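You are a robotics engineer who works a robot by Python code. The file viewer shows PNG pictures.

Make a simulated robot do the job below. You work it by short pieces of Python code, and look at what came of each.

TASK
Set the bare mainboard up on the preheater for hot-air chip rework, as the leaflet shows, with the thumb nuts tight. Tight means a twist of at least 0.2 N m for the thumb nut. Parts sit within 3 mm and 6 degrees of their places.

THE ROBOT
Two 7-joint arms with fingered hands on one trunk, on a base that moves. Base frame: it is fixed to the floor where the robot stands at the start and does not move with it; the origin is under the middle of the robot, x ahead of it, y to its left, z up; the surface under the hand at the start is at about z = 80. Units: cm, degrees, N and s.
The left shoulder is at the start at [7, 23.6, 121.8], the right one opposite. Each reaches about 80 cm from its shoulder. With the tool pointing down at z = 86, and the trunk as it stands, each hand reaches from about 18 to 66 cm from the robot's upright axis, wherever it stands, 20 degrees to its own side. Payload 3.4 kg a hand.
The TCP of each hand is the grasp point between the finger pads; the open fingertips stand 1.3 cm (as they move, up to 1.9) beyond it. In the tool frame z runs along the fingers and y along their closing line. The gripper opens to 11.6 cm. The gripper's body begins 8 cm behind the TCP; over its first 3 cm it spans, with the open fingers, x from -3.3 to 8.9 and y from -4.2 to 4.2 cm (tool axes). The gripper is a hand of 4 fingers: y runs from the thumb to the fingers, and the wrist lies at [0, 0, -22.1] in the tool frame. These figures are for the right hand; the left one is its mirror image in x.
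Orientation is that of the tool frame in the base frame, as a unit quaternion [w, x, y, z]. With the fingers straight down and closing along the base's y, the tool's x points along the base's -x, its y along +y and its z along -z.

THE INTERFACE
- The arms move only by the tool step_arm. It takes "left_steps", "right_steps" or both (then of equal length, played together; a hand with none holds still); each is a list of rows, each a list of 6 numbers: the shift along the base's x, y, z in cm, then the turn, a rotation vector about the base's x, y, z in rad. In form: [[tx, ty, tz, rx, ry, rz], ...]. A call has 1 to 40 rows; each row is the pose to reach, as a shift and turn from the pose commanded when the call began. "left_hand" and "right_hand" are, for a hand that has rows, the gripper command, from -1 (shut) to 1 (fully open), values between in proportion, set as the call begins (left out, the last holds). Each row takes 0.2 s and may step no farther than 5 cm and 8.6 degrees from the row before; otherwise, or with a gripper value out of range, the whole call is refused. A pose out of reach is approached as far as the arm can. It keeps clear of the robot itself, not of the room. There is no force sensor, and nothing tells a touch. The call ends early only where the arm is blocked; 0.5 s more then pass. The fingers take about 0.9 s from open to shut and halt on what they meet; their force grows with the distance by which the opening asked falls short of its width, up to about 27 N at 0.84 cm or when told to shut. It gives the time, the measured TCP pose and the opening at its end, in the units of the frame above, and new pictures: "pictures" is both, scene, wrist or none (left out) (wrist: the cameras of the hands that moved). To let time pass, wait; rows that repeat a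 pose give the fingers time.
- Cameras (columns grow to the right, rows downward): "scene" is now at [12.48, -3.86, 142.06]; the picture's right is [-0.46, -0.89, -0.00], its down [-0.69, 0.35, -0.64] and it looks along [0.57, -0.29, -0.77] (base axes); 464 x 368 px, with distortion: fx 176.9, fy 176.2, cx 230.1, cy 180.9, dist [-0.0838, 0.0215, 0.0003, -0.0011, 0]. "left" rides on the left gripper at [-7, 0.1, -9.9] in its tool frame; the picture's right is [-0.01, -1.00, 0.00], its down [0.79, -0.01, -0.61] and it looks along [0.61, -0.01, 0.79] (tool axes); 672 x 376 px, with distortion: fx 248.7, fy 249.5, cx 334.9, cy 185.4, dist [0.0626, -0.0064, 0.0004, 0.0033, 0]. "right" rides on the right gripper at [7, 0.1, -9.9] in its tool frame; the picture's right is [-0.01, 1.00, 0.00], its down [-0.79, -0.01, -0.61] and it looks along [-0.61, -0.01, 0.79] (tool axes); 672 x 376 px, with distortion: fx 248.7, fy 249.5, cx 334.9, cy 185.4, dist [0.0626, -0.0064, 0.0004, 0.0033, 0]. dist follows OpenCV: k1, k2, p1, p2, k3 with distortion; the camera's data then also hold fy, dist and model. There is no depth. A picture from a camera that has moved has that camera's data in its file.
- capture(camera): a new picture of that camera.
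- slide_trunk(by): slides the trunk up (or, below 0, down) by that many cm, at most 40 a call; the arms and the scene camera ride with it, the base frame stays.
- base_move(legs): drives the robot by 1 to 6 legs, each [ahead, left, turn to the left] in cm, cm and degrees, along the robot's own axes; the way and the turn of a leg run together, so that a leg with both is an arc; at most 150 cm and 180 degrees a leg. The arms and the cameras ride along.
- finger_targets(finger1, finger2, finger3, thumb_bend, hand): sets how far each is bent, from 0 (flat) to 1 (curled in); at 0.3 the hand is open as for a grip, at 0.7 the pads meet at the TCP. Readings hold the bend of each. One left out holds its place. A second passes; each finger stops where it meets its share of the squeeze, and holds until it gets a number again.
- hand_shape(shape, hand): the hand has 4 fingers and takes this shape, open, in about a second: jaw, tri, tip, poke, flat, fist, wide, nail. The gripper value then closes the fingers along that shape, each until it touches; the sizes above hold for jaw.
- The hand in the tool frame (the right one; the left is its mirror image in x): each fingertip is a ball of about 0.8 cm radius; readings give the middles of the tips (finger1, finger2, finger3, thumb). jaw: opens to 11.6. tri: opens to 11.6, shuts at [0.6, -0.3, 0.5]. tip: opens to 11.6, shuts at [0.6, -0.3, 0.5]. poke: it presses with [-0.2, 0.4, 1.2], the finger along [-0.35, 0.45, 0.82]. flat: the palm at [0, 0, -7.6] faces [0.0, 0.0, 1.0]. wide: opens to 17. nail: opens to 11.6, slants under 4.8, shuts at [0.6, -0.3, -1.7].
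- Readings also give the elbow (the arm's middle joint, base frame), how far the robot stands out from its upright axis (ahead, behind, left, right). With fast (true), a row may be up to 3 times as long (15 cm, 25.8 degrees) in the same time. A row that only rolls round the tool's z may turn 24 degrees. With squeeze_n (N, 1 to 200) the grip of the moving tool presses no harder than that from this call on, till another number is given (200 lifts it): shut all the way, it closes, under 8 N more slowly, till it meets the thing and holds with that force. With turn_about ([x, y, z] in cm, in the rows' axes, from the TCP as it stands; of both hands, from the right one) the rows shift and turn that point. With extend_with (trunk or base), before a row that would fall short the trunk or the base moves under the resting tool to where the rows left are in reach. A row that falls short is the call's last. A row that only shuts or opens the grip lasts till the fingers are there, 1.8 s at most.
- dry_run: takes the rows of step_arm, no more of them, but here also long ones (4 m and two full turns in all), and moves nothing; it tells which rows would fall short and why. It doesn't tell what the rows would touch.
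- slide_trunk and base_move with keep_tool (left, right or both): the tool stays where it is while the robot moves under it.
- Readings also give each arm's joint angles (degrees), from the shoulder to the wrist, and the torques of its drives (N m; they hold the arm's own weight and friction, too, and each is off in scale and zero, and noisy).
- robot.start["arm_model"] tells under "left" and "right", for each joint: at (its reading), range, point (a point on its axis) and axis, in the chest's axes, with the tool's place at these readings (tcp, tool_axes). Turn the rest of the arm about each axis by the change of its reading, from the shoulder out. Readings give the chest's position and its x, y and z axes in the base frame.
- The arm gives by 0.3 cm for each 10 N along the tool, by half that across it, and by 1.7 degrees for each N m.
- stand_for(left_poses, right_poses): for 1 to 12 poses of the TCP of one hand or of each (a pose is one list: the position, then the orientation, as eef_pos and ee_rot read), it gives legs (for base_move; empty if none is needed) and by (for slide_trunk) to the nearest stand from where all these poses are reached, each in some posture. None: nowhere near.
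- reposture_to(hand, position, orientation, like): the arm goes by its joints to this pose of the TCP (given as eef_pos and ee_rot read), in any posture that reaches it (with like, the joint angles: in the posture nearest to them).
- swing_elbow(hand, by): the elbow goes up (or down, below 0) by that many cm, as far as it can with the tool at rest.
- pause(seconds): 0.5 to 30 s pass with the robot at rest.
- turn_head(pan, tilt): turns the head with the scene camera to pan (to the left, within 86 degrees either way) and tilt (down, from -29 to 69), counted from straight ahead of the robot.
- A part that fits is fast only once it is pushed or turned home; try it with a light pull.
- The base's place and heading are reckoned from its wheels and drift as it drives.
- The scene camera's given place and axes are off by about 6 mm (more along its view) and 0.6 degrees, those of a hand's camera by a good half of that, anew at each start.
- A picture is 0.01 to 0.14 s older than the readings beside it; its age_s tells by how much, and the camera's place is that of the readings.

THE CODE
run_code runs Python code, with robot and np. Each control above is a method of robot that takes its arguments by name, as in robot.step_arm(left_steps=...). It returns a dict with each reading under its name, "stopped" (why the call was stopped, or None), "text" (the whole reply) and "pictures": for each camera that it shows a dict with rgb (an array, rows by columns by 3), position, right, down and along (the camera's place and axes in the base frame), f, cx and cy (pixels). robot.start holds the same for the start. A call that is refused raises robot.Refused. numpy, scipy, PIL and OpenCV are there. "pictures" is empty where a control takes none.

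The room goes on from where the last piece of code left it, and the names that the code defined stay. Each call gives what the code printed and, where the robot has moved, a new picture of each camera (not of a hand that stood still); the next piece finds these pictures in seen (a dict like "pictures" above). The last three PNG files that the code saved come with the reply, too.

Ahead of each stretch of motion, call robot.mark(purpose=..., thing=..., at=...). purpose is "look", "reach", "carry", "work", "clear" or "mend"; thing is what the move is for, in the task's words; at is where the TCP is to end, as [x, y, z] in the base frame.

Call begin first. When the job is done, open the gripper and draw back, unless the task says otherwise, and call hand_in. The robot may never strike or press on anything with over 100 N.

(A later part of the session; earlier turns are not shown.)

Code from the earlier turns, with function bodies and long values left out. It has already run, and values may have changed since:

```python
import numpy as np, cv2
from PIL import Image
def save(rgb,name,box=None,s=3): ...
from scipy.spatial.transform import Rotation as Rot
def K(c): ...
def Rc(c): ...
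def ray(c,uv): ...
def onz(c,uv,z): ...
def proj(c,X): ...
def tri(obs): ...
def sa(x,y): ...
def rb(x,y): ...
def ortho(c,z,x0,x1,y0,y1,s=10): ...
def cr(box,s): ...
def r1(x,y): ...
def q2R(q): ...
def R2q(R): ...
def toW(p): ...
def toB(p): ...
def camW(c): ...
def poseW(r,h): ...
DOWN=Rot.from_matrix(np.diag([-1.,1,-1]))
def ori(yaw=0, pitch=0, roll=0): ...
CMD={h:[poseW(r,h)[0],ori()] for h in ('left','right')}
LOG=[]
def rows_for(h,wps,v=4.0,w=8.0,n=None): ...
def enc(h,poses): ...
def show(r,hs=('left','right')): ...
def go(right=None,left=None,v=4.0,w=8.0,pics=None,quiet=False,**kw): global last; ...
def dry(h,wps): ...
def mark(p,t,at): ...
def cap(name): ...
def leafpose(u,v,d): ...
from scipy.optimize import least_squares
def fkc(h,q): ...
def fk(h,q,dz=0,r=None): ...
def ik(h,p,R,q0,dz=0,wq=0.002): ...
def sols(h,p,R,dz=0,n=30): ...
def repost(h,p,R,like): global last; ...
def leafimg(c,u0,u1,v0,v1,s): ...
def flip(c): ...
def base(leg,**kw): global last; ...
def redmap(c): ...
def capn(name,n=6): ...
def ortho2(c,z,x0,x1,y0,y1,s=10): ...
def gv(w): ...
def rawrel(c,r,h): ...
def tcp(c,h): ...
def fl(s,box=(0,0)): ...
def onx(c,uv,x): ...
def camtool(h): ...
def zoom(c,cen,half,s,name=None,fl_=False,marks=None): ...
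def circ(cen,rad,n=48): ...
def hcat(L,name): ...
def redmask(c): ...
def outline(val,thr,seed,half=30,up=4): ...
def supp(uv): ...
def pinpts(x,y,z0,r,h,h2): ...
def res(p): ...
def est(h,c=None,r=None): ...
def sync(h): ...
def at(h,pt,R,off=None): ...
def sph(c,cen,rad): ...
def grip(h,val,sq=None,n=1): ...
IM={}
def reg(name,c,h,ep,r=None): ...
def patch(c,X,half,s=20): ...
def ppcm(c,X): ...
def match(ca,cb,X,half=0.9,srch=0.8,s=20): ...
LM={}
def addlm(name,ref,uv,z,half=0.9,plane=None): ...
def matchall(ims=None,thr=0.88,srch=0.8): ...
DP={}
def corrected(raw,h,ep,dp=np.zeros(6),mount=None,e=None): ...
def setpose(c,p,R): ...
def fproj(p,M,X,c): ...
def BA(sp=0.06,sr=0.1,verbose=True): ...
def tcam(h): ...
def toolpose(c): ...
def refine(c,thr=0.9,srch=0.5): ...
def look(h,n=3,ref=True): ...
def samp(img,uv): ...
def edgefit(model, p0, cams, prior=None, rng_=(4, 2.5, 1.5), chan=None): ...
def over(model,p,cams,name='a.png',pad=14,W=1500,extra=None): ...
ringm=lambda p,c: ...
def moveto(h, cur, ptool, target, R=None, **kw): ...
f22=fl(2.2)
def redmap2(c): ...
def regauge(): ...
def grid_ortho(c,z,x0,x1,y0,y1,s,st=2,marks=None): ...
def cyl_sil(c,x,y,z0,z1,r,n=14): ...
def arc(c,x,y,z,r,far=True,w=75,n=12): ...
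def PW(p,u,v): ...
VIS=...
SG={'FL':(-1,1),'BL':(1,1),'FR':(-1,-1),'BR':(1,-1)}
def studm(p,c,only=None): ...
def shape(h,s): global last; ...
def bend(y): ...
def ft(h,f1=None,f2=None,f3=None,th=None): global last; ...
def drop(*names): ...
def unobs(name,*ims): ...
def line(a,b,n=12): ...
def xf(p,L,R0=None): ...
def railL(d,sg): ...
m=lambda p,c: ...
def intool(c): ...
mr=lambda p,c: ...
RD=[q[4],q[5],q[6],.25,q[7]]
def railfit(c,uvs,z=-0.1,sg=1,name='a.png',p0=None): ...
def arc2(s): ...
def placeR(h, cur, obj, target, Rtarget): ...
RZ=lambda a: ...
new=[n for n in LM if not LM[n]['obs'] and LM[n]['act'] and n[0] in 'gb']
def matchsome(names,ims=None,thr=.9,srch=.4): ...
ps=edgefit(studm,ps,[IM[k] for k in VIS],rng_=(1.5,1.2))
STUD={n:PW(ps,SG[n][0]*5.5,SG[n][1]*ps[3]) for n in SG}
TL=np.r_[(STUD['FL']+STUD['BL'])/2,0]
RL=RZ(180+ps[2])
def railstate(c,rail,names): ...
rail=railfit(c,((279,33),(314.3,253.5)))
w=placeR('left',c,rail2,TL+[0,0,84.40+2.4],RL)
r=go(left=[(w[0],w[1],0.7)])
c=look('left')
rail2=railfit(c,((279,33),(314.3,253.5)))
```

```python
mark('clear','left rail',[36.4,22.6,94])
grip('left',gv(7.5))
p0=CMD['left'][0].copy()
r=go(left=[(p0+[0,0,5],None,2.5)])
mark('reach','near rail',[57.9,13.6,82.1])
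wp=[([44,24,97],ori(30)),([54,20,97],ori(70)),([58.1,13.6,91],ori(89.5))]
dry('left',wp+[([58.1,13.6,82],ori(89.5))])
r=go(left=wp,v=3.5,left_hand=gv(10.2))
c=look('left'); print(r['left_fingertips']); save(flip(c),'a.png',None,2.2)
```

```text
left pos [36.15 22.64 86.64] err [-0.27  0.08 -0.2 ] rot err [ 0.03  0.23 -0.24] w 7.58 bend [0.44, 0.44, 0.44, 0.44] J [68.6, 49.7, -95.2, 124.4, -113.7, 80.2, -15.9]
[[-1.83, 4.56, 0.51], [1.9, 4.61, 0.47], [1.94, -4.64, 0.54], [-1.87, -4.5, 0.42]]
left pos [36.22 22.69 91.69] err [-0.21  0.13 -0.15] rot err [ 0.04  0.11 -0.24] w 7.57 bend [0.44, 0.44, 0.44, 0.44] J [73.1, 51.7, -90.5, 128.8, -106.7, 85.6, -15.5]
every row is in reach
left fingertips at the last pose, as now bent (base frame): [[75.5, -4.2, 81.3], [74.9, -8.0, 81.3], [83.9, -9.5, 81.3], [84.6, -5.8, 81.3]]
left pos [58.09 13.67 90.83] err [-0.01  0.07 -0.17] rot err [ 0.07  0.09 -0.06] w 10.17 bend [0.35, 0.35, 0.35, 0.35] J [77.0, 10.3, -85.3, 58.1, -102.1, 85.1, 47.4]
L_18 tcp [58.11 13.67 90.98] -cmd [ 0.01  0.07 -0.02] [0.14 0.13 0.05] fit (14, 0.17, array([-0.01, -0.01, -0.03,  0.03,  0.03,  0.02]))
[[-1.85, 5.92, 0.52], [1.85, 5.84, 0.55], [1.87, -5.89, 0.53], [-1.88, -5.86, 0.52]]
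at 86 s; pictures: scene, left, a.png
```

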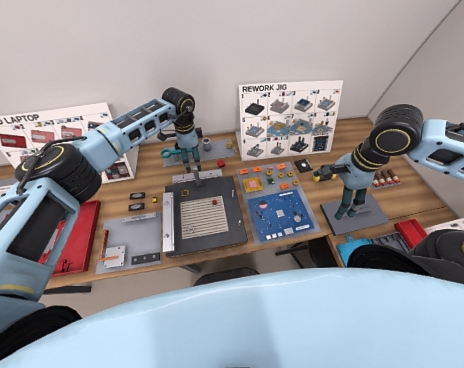

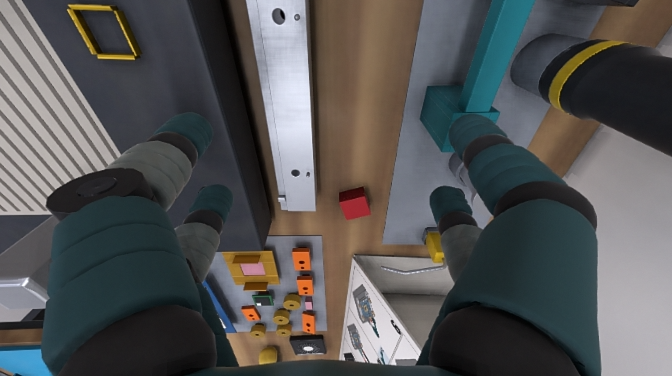

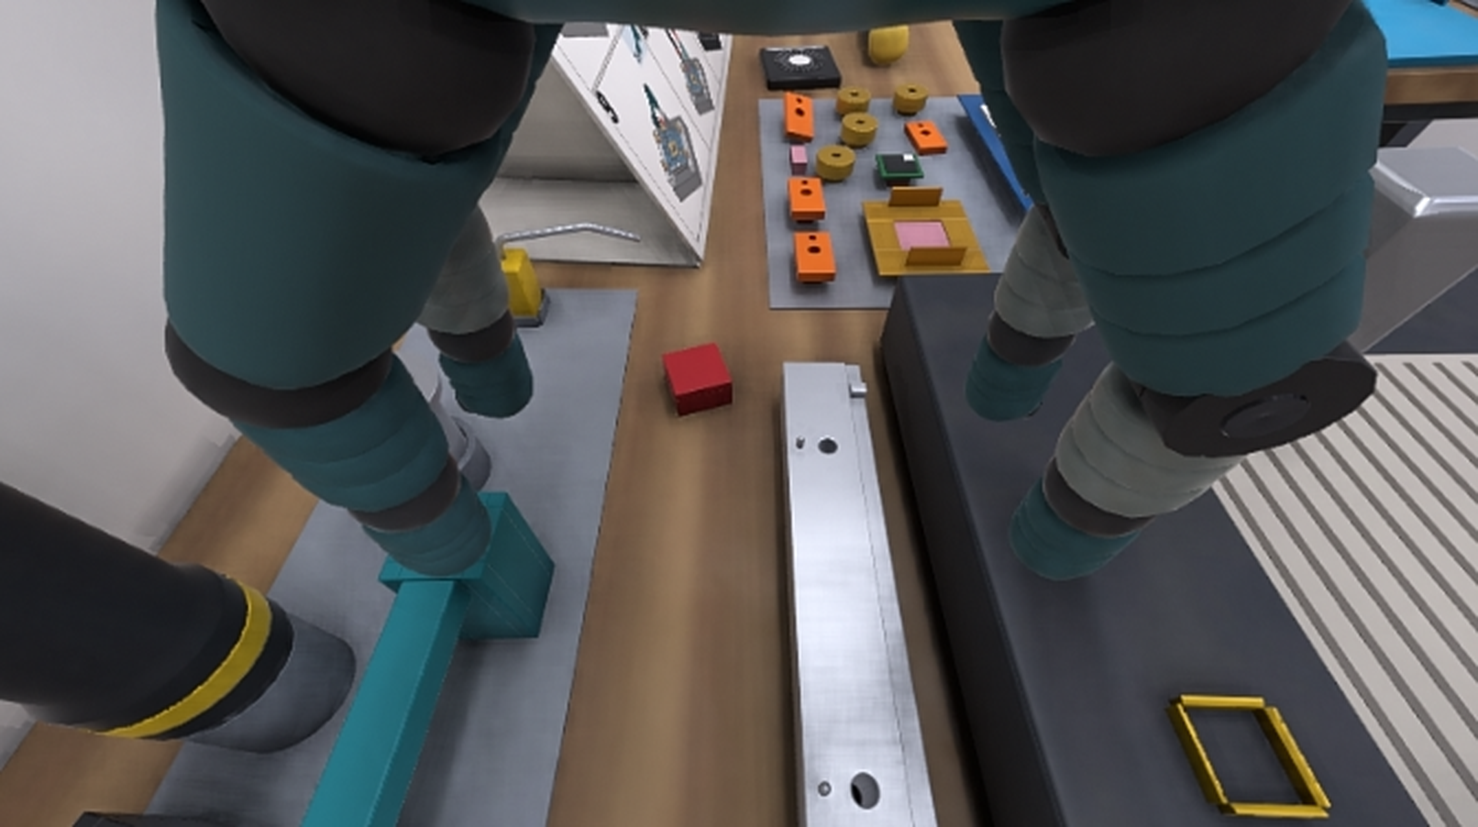

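```python
print('back edge',onz(c,[f22(905,280),f22(1065,800)],84.44),'ledge edge',onz(c,[f22(872,440),f22(933,800)],82.15),'holes',onz(c,[f22(827,445),f22(865,790)],82.4),'cap',onz(c,[f22(663,354),f22(716,345),f22(732,382),f22(676,394)],81.5))
w=moveto('left',c,np.zeros(3),[57.92,13.6,82.1],ori(89.6))
r=go(left=[(w[0]+[0,0,3.6],w[1],2.5)])
c=look('left'); 
w=moveto('left',c,np.zeros(3),[57.92,13.6,82.1],ori(89.6))
r=go(left=[(w[0],w[1],0.9)])
c=look('left'); print(r['left_fingertips']); save(flip(c),'a.png',None,2.2)
```

```text
back edge [[50.96  0.41 84.44]
 [50.75 19.23 84.44]] ledge edge [[53.    7.49 82.15]
 [53.14 19.17 82.15]] holes [[54.89  7.91 82.4 ]
 [54.97 19.   82.4 ]] cap [[61.97  2.11 81.5 ]
 [59.49  1.51 81.5 ]
 [58.7   3.85 81.5 ]
 [61.19  4.56 81.5 ]]
left pos [57.72 13.45 85.55] err [-0.19 -0.08 -0.17] rot err [-0.02  0.12 -0.1 ] w 10.17 bend [0.35, 0.35, 0.35, 0.35] J [72.3, 8.4, -87.5, 53.7, -104.2, 79.4, 45.8]
L_19 tcp [57.79 13.65 85.62] -cmd [-0.12  0.12 -0.09] [ 0.14  0.17 -0.09] fit (7, 0.22, array([ 0.02,  0.07,  0.04,  0.01, -0.01,  0.04]))
left pos [57.94 13.44 81.99] err [-0.1  -0.04 -0.2 ] rot err [-0.02  0.16 -0.25] w 10.17 bend [0.35, 0.35, 0.35, 0.35] J [69.2, 4.3, -88.5, 45.4, -104.9, 75.3, 42.2]
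L_20 tcp [58.07 13.49 82.05] -cmd [ 0.03  0.01 -0.14] [ 0.28  0.2  -0.26] fit (3, 0.17, array([-0.01,  0.12, -0.03,  0.05, -0.  , -0.05]))
[[-1.85, 5.92, 0.52], [1.85, 5.84, 0.55], [1.87, -5.89, 0.53], [-1.88, -5.86, 0.52]]
at 89 s; pictures: scene, left, a.png
```

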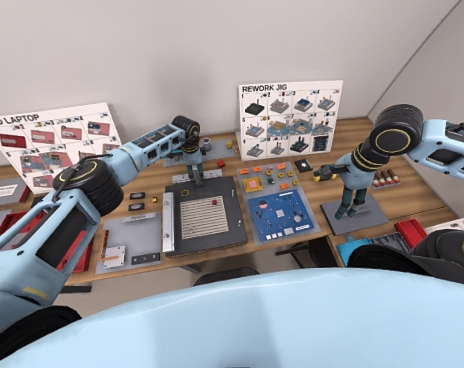

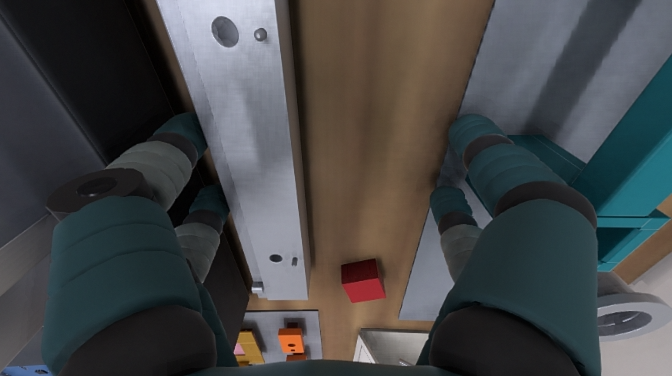

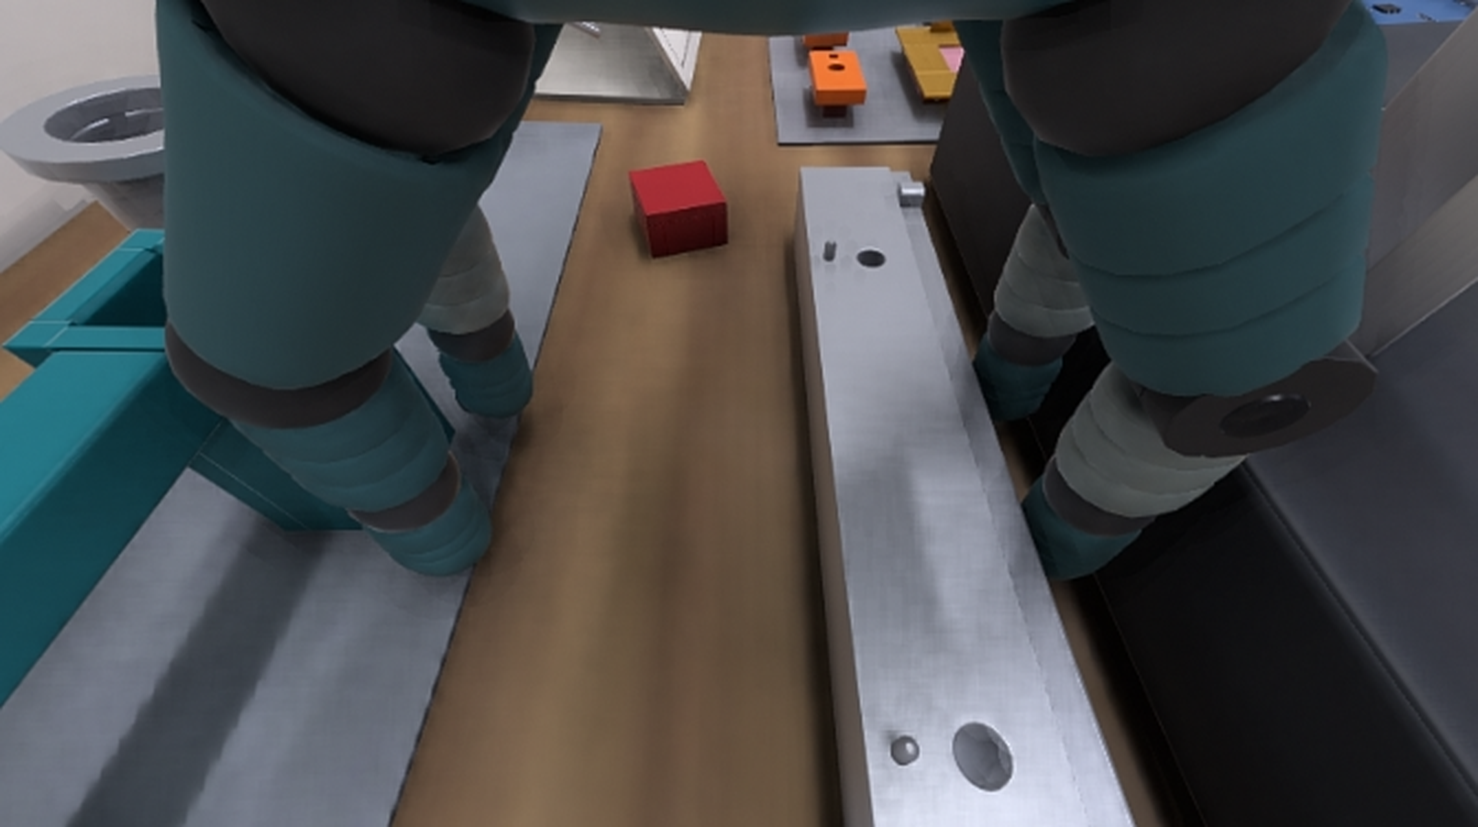

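```python
drop('railnL','railnR','nLend')
ft('left',bend(4.1),bend(4.1),bend(-0.6),bend(-0.6))
c=look('left'); save(flip(c),'a.png',None,2.2)
```

```text
None [[-1.82, 5.1, 0.43], [1.94, 4.65, 0.44], [1.94, 0.16, -0.28], [-1.94, 0.72, -0.32]] [0.4, 0.43, 0.76, 0.81] 2.96
L_21 tcp [58.13 13.44 81.96] -cmd [ 0.09 -0.04 -0.23] [ 0.04  0.15 -0.24] fit (2, 0.22, array([ 0.05,  0.06, -0.03,  0.04,  0.01,  0.05]))
at 91 s; pictures: scene, left, a.png
```

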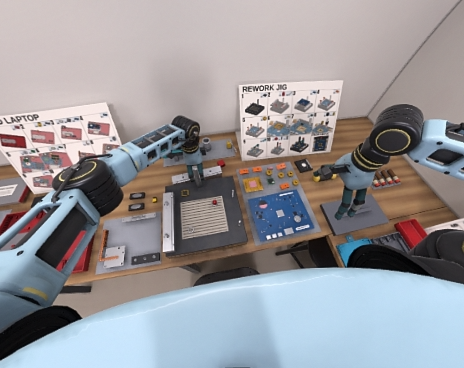

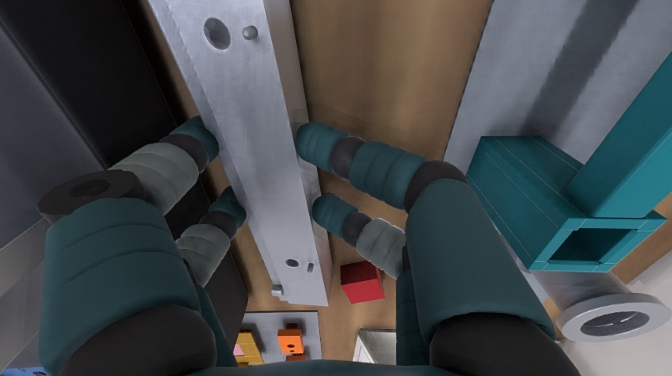

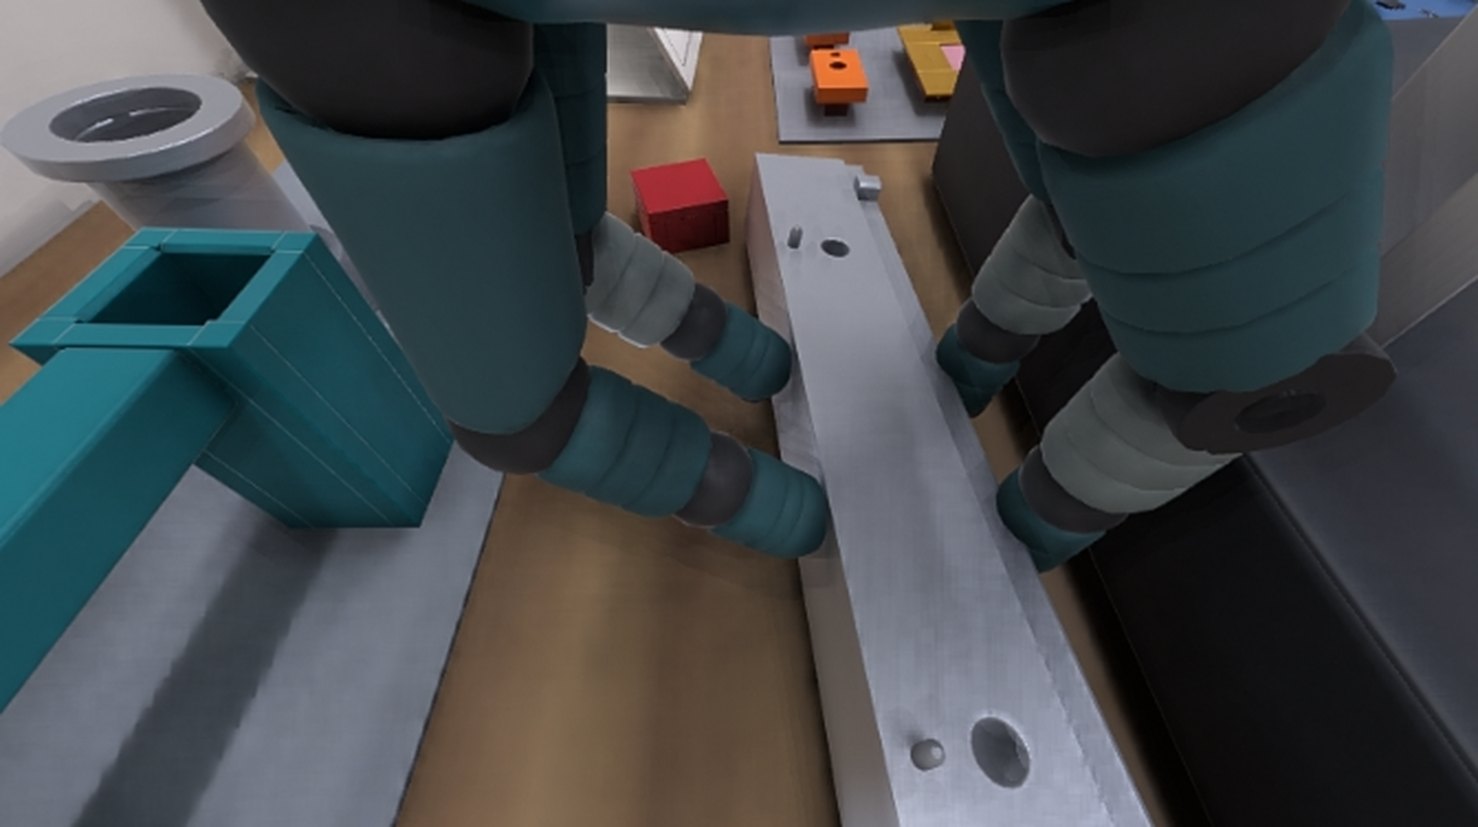

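```python
mark('carry','near rail',[36.6,-1.5,87])
p0=CMD['left'][0].copy()
r=go(left=[(p0+[0,0,2],None,1),(p0+[0,-1,10],None,3)])
c=look('left'); print(r['left_fingertips'])
def railfit(c,uvs,z=-0.1,sg=1,name='a.png',init=None,roll=0,rng_=(2.5,1.5,1.2)):
    ct=intool(c)
    if init is None:
        hs=np.array([onz(ct,u,z)[0] for u in uvs]); print(hs,np.linalg.norm(hs[1]-hs[0]))
        R0r=Rot.from_euler('z',np.arctan2(*(hs[1]-hs[0])[1::-1]))*Rot.from_euler('x',180+roll,degrees=True); o=hs.mean(0)
    else: o,R0r=init
    mr=lambda p,c: xf(p,railL(RD,sg)+([line([-6.5,-sg*RD[0],-2.4],[-3,-sg*RD[0],-2.4],12),line([4.5,-sg*RD[0],-2.4],[9,-sg*RD[0],-2.4],12)] if sg<0 else []),R0r)
    pp=edgefit(mr,np.r_[o,0,0,0],[ct],prior=[1,1,.5,6,3,9],rng_=rng_)
    Rr=Rot.from_rotvec(np.radians(pp[3:]))*R0r
    uv=proj(ct,pp[:3]+Rr.apply([-5.5,0,0]))[0]
    hcat([zoom(ct,(265,160),(125,155),3,marks=[(proj(ct,L),(0,255,0),'l') for L in mr(pp,ct)]),zoom(ct,uv,(42,32),9,marks=[(proj(ct,L),(0,255,0),'l') for L in mr(pp,ct)])],name)
    print('euler',(Rr*Rot.from_euler('x',180,degrees=True)).as_euler('xyz',degrees=True))
    return pp[:3],Rr
zoom(c,(265,160),(125,155),3,'b.png');
```

```text
left pos [57.66 12.41 92.32] err [-0.38 -0.07  0.13] rot err [ 0.08 -0.08 -0.25] w 2.96 bend [0.4, 0.43, 0.76, 0.82] J [78.3, 9.6, -85.1, 59.5, -101.6, 86.3, 49.3]
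L_22 tcp [57.77 12.42 92.32] -cmd [-0.28 -0.06  0.13] [ 0.16  0.1  -0.28] fit (13, 0.21, array([ 0.03,  0.02,  0.02, -0.03, -0.01,  0.09]))
[[-1.82, 5.1, 0.43], [1.94, 4.65, 0.44], [1.94, 0.16, -0.28], [-1.92, 0.75, -0.46]]
b.png origin 140 5 scale 3
at 93 s; pictures: scene, left, b.png
```

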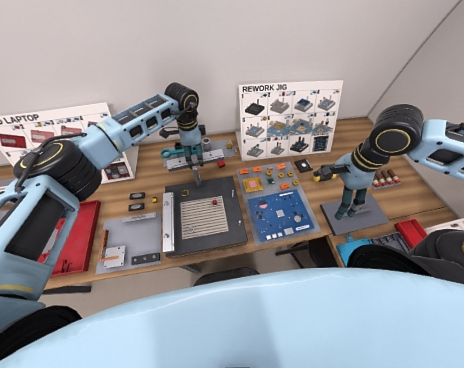

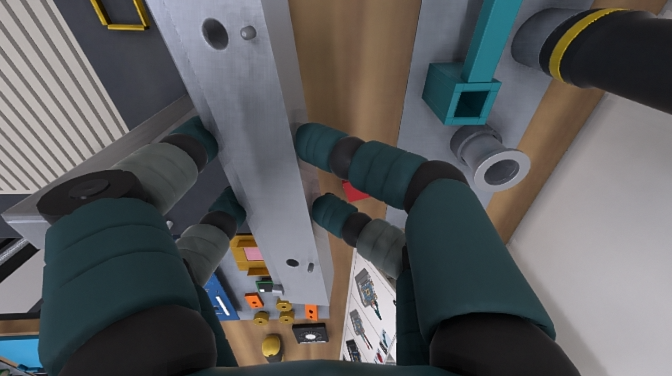

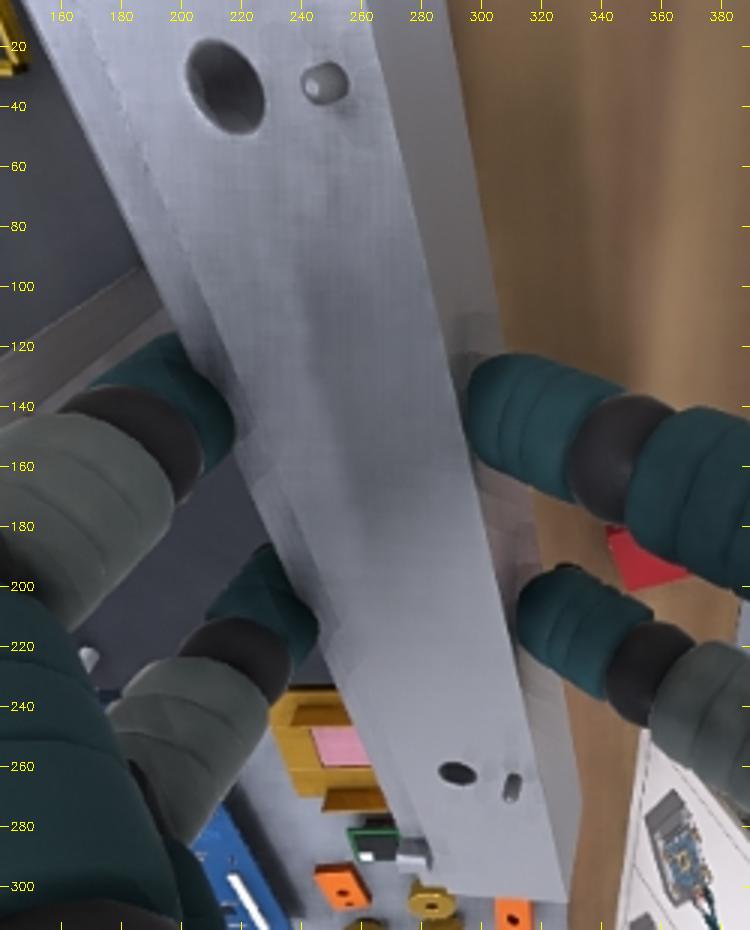

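```python
ct=intool(c)
# point fit first: holes, far corners, back bottom corner
Xs=np.array([[-5.5,0,0],[5.5,0,0],[10,RD[0],0],[10,RD[0],-2.4],[10,-RD[1],0]]); Us=np.array([[214.7,33.6],[292,262.5],[328.7,305.5],[333.5,270],[288,302.5]])
B0=Rot.from_euler('x',180,degrees=True)
s=least_squares(lambda p:((proj(ct,xf(p,[Xs],B0)[0])-Us)*np.array([1,1,1,.5,.3])[:,None]).ravel(),[0,2.7,-.4,0,0,0]); print(s.x,s.fun)
rail=railfit(c,None,sg=-1,init=(s.x[:3],Rot.from_rotvec(np.radians(s.x[3:]))*B0))
TR=np.r_[(STUD['FR']+STUD['BR'])/2,0]; RR=RZ(180+ps[2])
w=placeR('left',c,rail,TR+[0,0,94.0],RR); print(w[0],(w[1]*DOWN.inv()).as_euler('zyx',degrees=True))
wp=[([56.5,4,95],ori(80)),([50,-2.5,95],ori(50)),([42,-3,94.5],ori(20)),w]
dry('left',wp+[placeR('left',c,rail,TR+[0,0,86.8],RR)])
for p,R in rows_for('left',wp,3):
    P_=p+R.apply(rail[0]+rail[1].apply(line([-10,0,0],[10,0,0],21))); print(np.hypot(*(P_[:,:2]-[48.7,12.7]).T).min().round(1),end=' ')
print(CMD['right'][0])
```

```text
[-0.06  2.69 -0.86  7.34 -1.41 -5.55] [-0.01 -0.03  0.    0.15 -0.03 -0.44 -0.06  0.93  0.22 -0.22]
edgefit [-0.03  2.73 -0.81 -0.05  0.51 -0.17] rms 0.35
euler [ 7.3  -0.54 -5.79]
[36.64 -1.03 92.73] [-5.16  0.76  7.21]
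every row is in reach
left fingertips at the last pose, as now bent (base frame): [[59.3, -13.5, 85.6], [55.5, -12.9, 85.6], [54.4, -17.3, 85.7], [58.2, -17.8, 85.8]]
6.1 5.8 5.7 5.7 5.5 5.5 6.0 7.1 7.1 7.5 8.0 8.9 9.3 9.8 10.4 11.2 [ 31. -24. 100.]
at 93 s; pictures: scene, a.png
```

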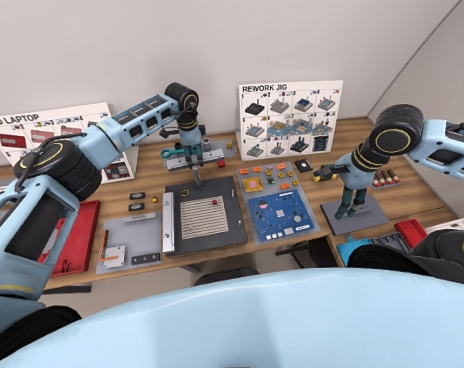

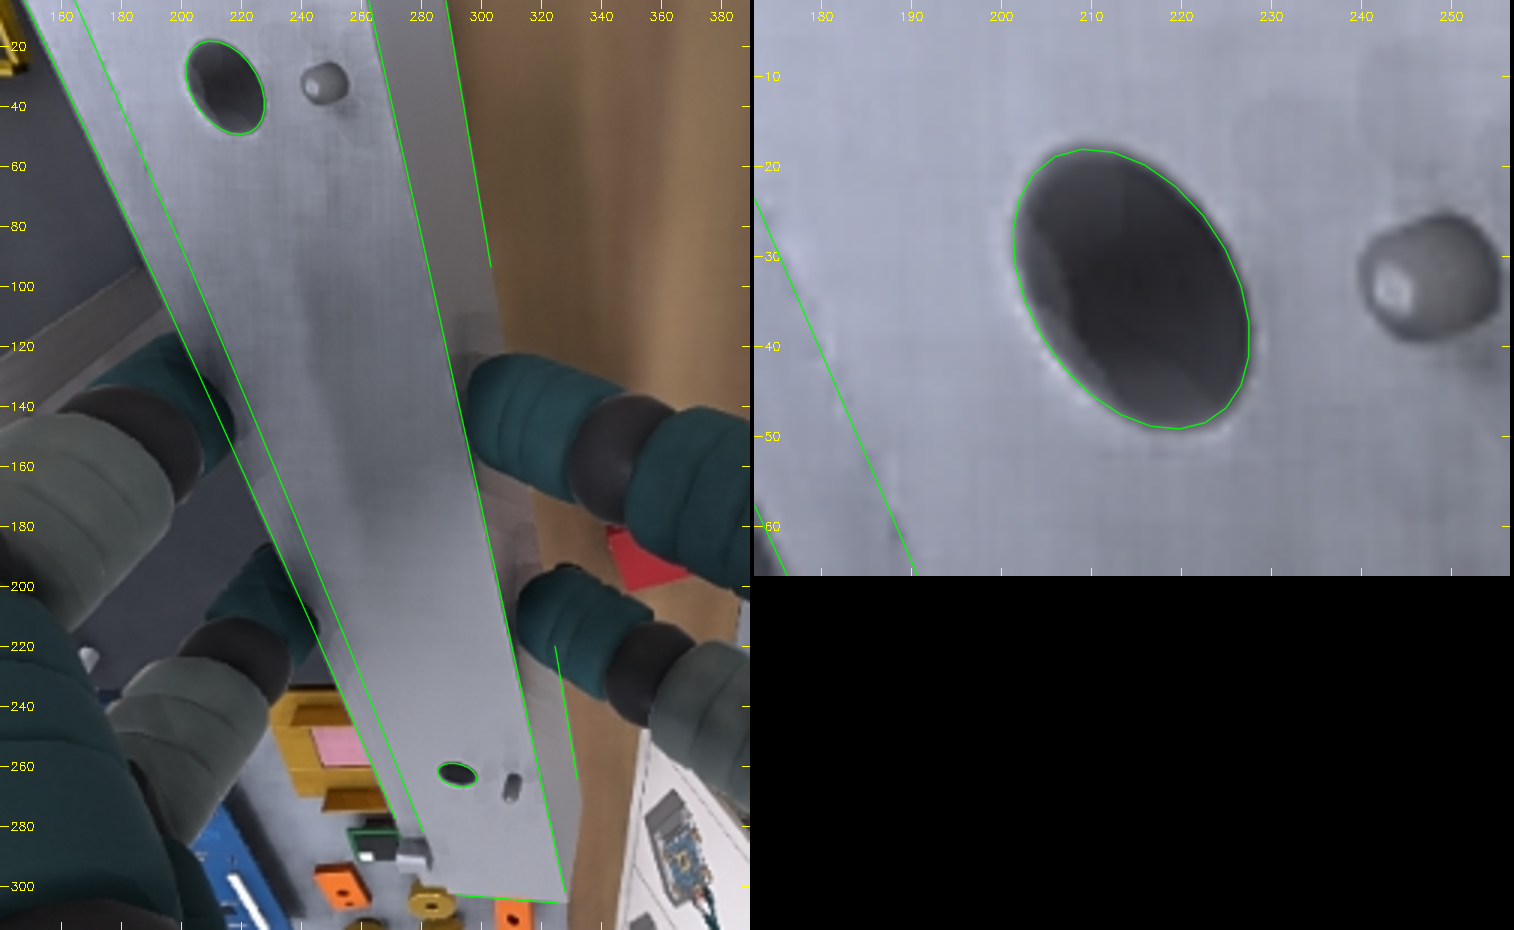

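```python
r=go(left=wp,v=3)
c=look('left'); rail=railfit(c,None,sg=-1,init=rail,rng_=(4,2.5,1.5,1.2)); railstate(c,rail,('BR','FR'))
r=go(left=[placeR('left',c,rail,TR+[0,0,88.97+2.4+.35],RR)+[1.2]])
c=look('left'); rail=railfit(c,None,sg=-1,init=rail); railstate(c,rail,('BR','FR'))
```

```text
left pos [36.52 -1.11 92.73] err [-0.11 -0.08  0.  ] rot err [-0.24  0.28  0.06] w 2.96 bend [0.4, 0.43, 0.76, 0.82] J [80.1, -5.4, -94.4, 86.5, -98.4, 92.7, -2.4]
L_23 tcp [36.57 -1.1  92.75] -cmd [-0.07 -0.07  0.02] [-0.22  0.16  0.03] fit (15, 0.15, array([ 0.09,  0.01, -0.  ,  0.09, -0.11, -0.08]))
edgefit [-0.    2.73 -0.77  0.15 -0.14 -0.42] rms 0.35
euler [ 7.46 -0.67 -6.21]
BR hole bottom - stud [0.17 0.06] z 91.43
FR hole bottom - stud [ 0.17 -0.08] z 91.45
tilt [0.11 0.46]
left pos [36.26 -1.18 90.51] err [-0.17 -0.15 -0.08] rot err [-0.02  0.33  0.34] w 2.96 bend [0.4, 0.43, 0.76, 0.82] J [78.5, -6.4, -96.8, 84.9, -99.9, 91.1, -3.0]
L_24 tcp [36.32 -1.1  90.62] -cmd [-0.11 -0.08  0.03] [0.03 0.09 0.22] fit (13, 0.16, array([ 0.02, -0.06, -0.  ,  0.02, -0.03, -0.03]))
edgefit [-0.01  2.73 -0.77 -0.03 -0.06 -0.02] rms 0.37
euler [ 7.44 -0.74 -6.23]
BR hole bottom - stud [-0.04  0.02] z 89.36
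FR hole bottom - stud [-0.04 -0.02] z 89.33
tilt [-0.15 -0.27]
at 98 s; pictures: scene, left, a.png
```

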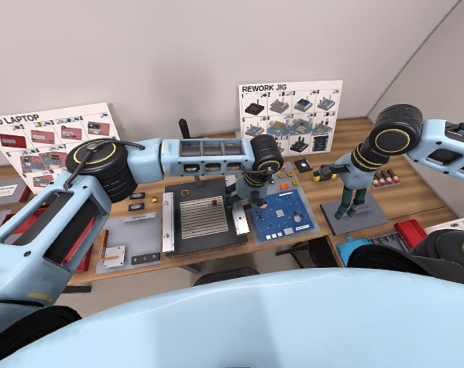

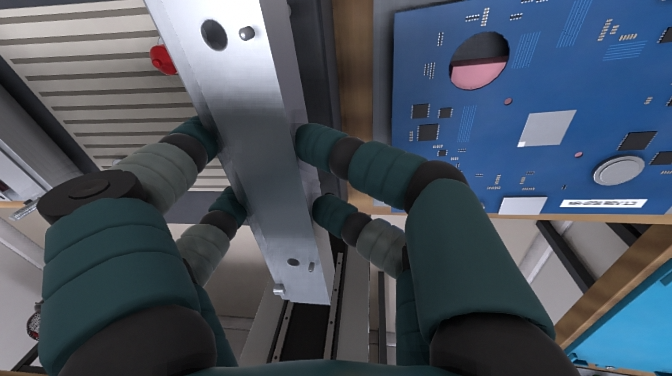

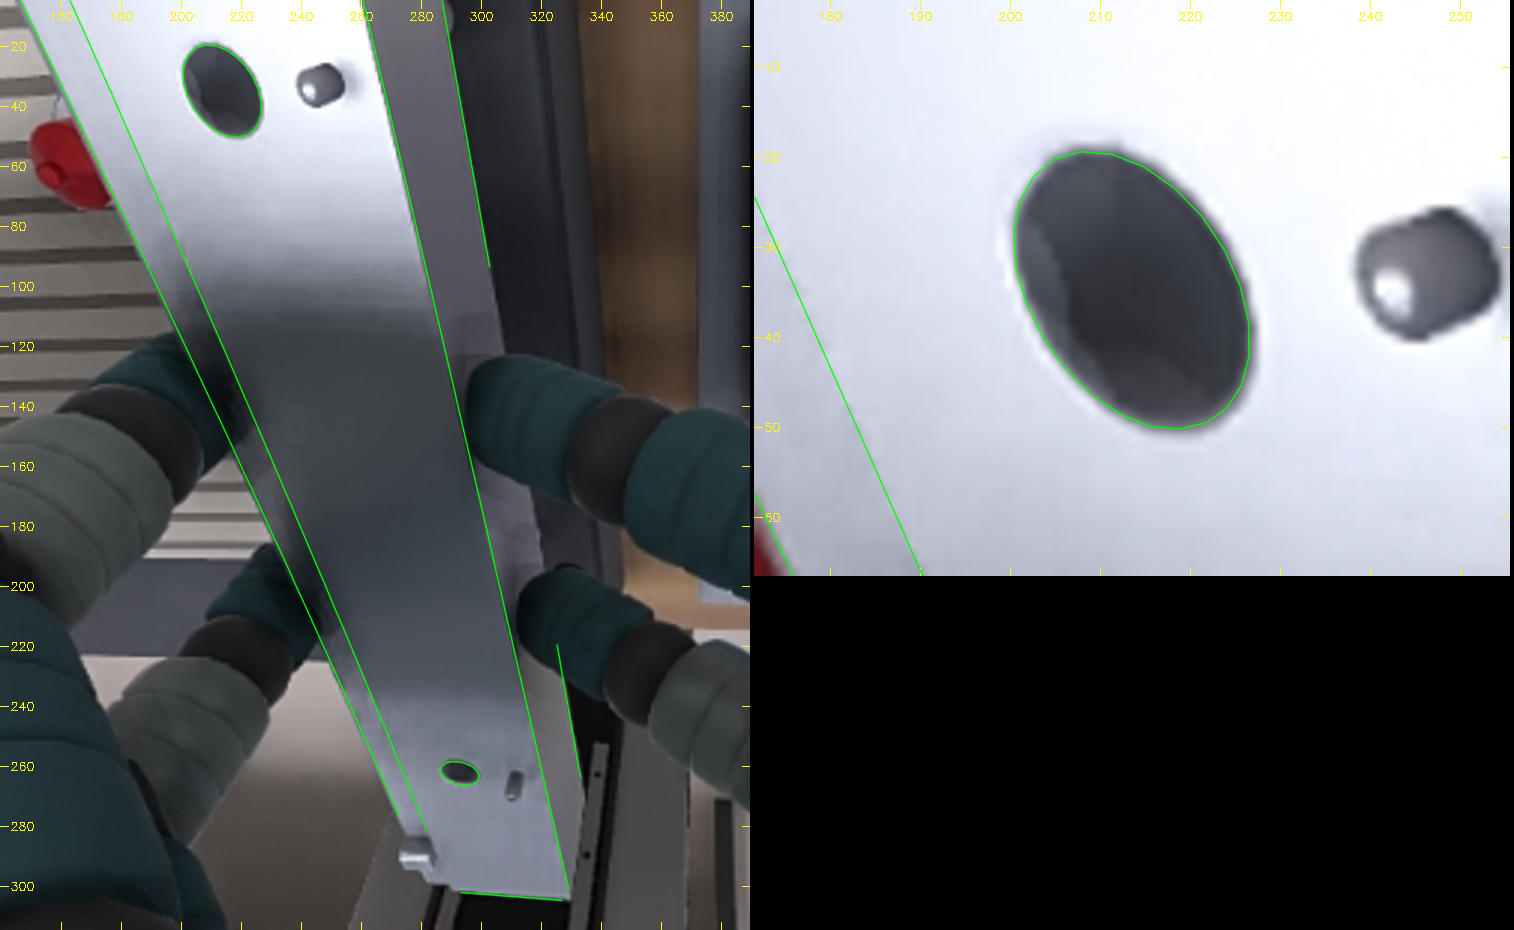

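```python
w=placeR('left',c,rail,TR+[0,0,88.2+2.4],RR)
r=go(left=[(w[0],w[1],0.35)])
c=look('left'); rail2=railfit(c,None,sg=-1,init=rail); railstate(c,rail2,('BR','FR'))
p,R=toolpose(c); zb=[(p+R.apply(rail2[0]+rail2[1].apply([u,0,-2.4])))[2] for u in (-5.5,5.5)]
if max(zb)<88.45:
    w=placeR('left',c,rail2,TR+[0,0,84.40+2.4],RR)
    r=go(left=[(w[0],w[1],0.7)])
    c=look('left'); rail2=railfit(c,None,sg=-1,init=rail2); railstate(c,rail2,('BR','FR'))
```

```text
left pos [36.35 -0.79 89.33] err [-0.12  0.23 -0.13] rot err [0.37 0.08 0.52] w 3.4 bend [0.43, 0.45, 0.75, 0.76] J [77.4, -6.3, -98.1, 84.2, -100.8, 89.9, -3.4]
L_25 tcp [36.4  -0.86 89.29] -cmd [-0.07  0.16 -0.17] [0.48 0.04 0.42] fit (9, 0.18, array([ 0.04,  0.11, -0.01,  0.17, -0.04, -0.12]))
edgefit [ 0.03  2.73 -0.6  -0.17  0.74 -1.78] rms 0.34
euler [ 7.18 -0.03 -8.  ]
BR hole bottom - stud [-0.03  0.48] z 87.82
FR hole bottom - stud [-0.03  0.09] z 87.9
tilt [ 0.44 -0.71]
left pos [36.38 -0.99 85.85] err [-0.01  0.29 -0.18] rot err [0.3  0.24 1.05] w 3.28 bend [0.41, 0.44, 0.76, 0.78] J [74.5, -7.1, -101.2, 81.5, -103.6, 85.8, -5.5]
L_26 tcp [36.38 -1.02 86.02] -cmd [-0.02  0.26 -0.01] [0.37 0.09 0.98] fit (7, 0.26, array([ 0.05,  0.09, -0.11,  0.08, -0.05, -0.04]))
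edgefit [ 0.    2.55 -0.78 -0.08 -1.19  0.9 ] rms 0.29
euler [ 7.26 -1.22 -7.1 ]
BR hole bottom - stud [ 0.08 -0.14] z 84.8
FR hole bottom - stud [ 0.08 -0.05] z 84.6
tilt [-1.01  0.2 ]
at 101 s; pictures: scene, left, a.png
```

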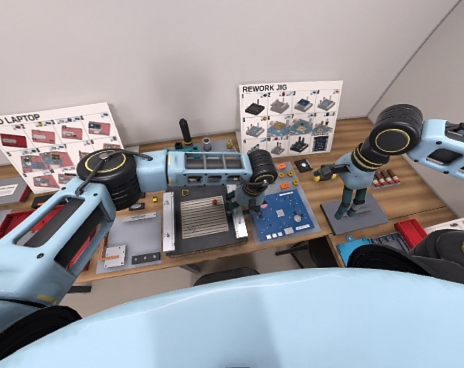

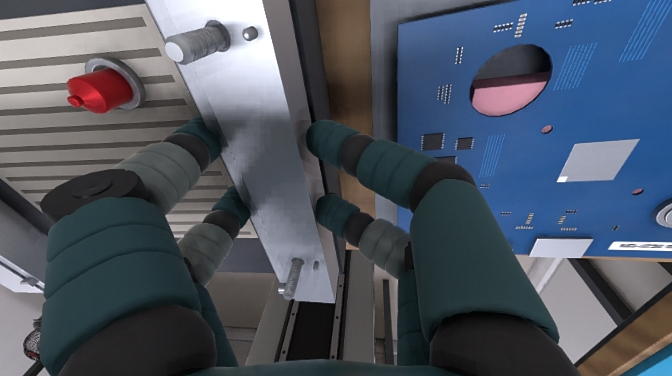

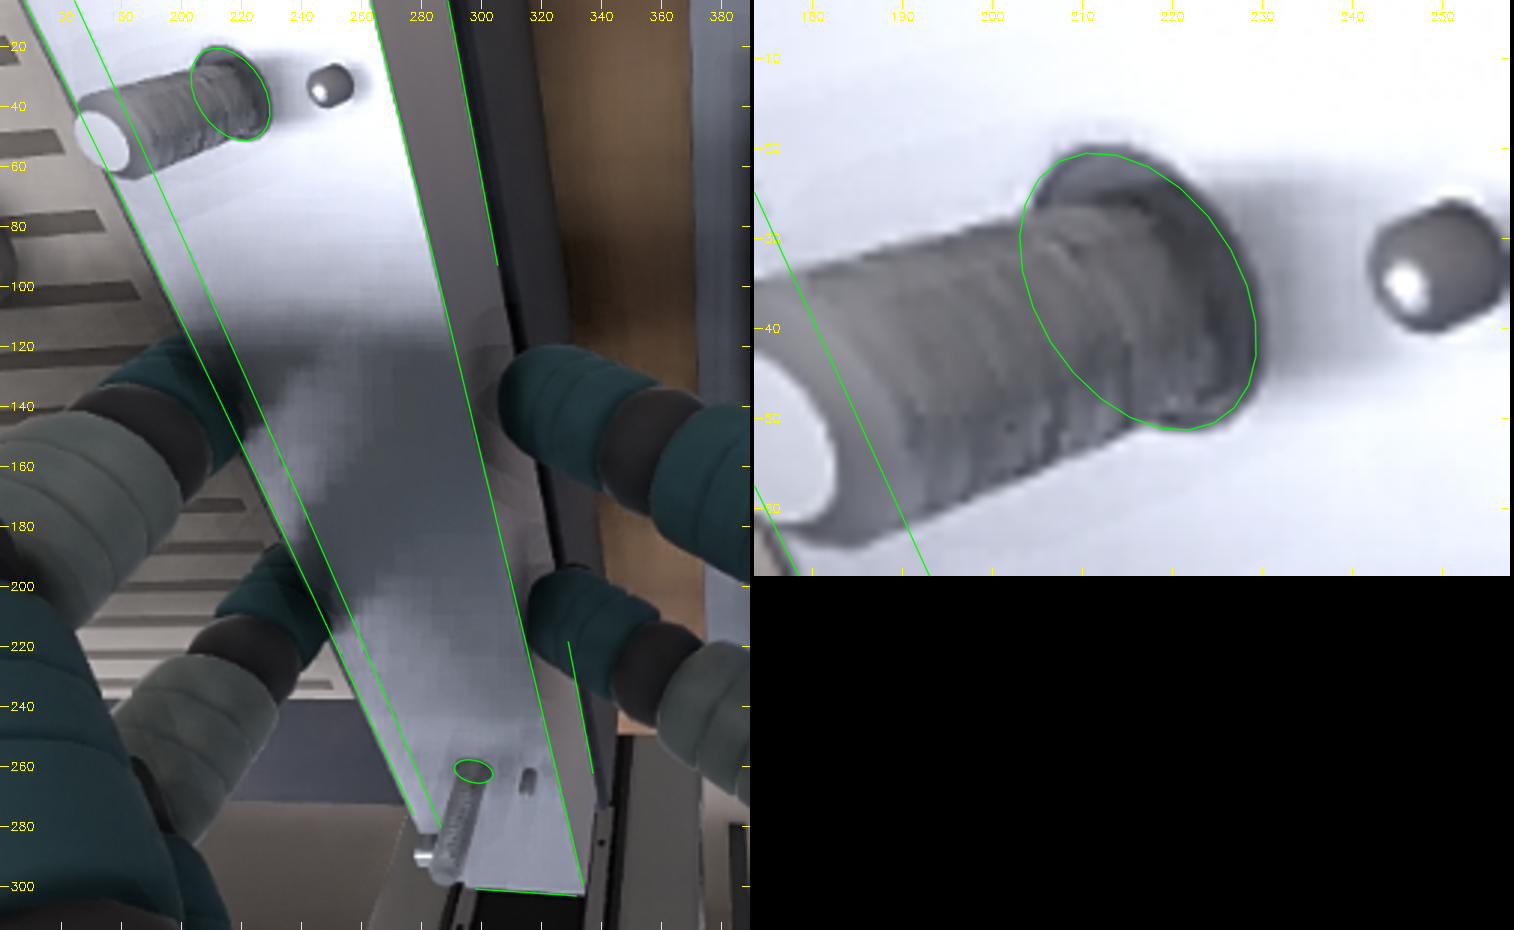

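```python
p0=CMD['left'][0].copy()
r=go(left=[(p0+[0,0,-0.22],None)])
mark('clear','right rail',[36.5,34,100])
grip('left',gv(10.0))
r=go(left=[(p0+[0,0,6],None,2.5),([36,10,101],ori(25)),([36.5,33,99],ori(90))],v=3.5,left_hand=1)
cl=look('left'); save(flip(cl),'a.png',None,2.2)
```

```text
left pos [36.35 -1.05 85.83] err [-0.04  0.22  0.02] rot err [0.3  0.24 1.05] w 3.34 bend [0.41, 0.44, 0.76, 0.78] J [74.4, -7.1, -101.4, 81.4, -103.7, 85.7, -5.5]
left pos [36.4  -1.26 85.77] err [ 0.    0.02 -0.04] rot err [0.07 0.3  0.01] w 10.39 bend [0.31, 0.33, 0.36, 0.35] J [74.2, -7.3, -101.5, 81.3, -103.8, 85.4, -6.4]
[[-1.95, 6.53, 0.42], [1.89, 6.17, 0.48], [1.87, -5.75, 0.47], [-1.91, -5.78, 0.49]]
left pos [36.25 33.01 98.75] err [-0.25  0.01 -0.25] rot err [-0.16 -0.01 -0.14] w 11.58 bend [0.3, 0.3, 0.3, 0.23] J [75.7, 74.8, -78.4, 135.3, -94.3, 90.9, 60.1]
L_27 tcp [36.32 32.97 98.72] -cmd [-0.18 -0.03 -0.28] [-0.02  0.05 -0.05] fit (31, 0.13, array([ 0.05, -0.03, -0.09,  0.07,  0.03,  0.01]))
at 108 s; pictures: scene, left, a.png
```

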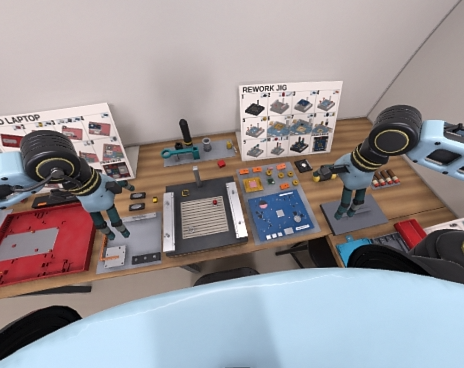

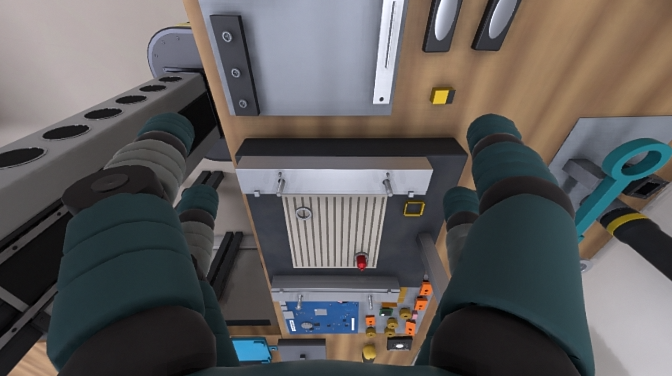

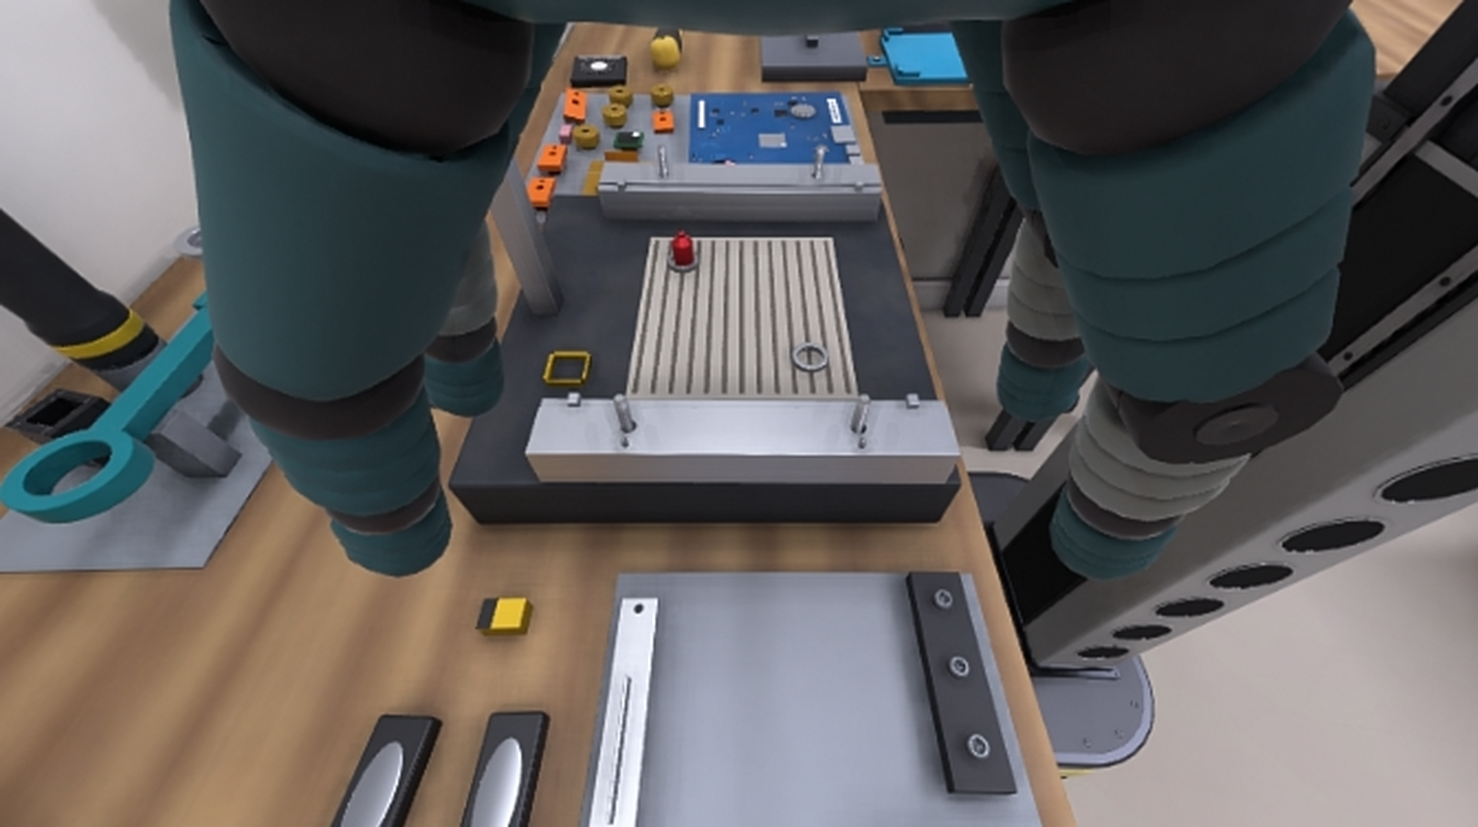

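```python
BA(verbose=False); regauge()
ZB=np.mean([l['X'][2] for l in LM.values() if l['plane']=='board' and len(l['obs'])>1]); print(ZB)
def rect(a,b,z=0,n=16,m=.3):
    return [line([a,-b+m,z],[a,b-m,z],n),line([-a,-b+m,z],[-a,b-m,z],n),line([-a+m,b,z],[a-m,b,z],n),line([-a+m,-b,z],[a-m,-b,z],n)]
BV={'R0':[0,2,3],'L1':[0,3],'R_3':[0],'R_8':[0,1,3],'R4':[0],'L_24':[1,0][:1],'R1':[0,2]}
def boardm(p,c):
    L=xf([p[0],p[1],ZB,0,0,p[2]],rect(p[3],p[4],n=30)); out=[]
    cp=RZ(p[2]).inv().apply(c['position']-[p[0],p[1],0]); 
    for i,ok in enumerate((cp[0]<p[3],cp[0]>-p[3],cp[1]<p[4],cp[1]>-p[4])):
        if ok and i in BV.get(c['name'],range(4)): out.append(L[i])
    return out
BV={'R0':[0,2,3],'L1':[0,3],'R_3':[0],'R_8':[0,1,3],'R1':[0,2],'L_24':[1,3]}
pb=edgefit(boardm,[33.85,-14.25,1.7,8,10],[IM[k] for k in BV],rng_=(2.5,1.5,1.2))
a=grid_ortho(IM['R0'],ZB,24,44,-27,-2,40)
Image.fromarray(a).save('a.png')
Image.fromarray(grid_ortho(cl,86.75,25,48,-2,27,42)).save('b.png')
mark('reach','mainboard',[pb[0],pb[1],81])
shape('right','wide')
cr_=look('right'); save(flip(cr_),'c.png',None,2)
```

```text
it 4 cost 302 n 1525 med px 0.1 >1.5px 4 of 608
gauge -0.1723853214474076 {'right': array([-0.01,  0.05,  0.07,  0.11,  0.07,  0.47]), 'left': array([ 0.23, -0.  ,  0.71,  0.01, -0.07, -0.01])}
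81.65171030448477
edgefit [ 33.75 -14.36   2.4    7.99  10.  ] rms 0.2
[[1.87, 9.37, -1.36], [-1.92, 9.36, -1.28], [-1.9, -9.34, -1.29], [1.91, -9.41, -1.29]] 17.0
R_28 tcp [ 30.85 -24.09  99.99] -cmd [-0.15 -0.09 -0.01] [-0.13  0.18  0.26] fit (11, 0.19, array([ 0.03, -0.07,  0.  , -0.09, -0.03, -0.04]))
at 109 s; pictures: scene, right, a.png, b.png, c.png
```

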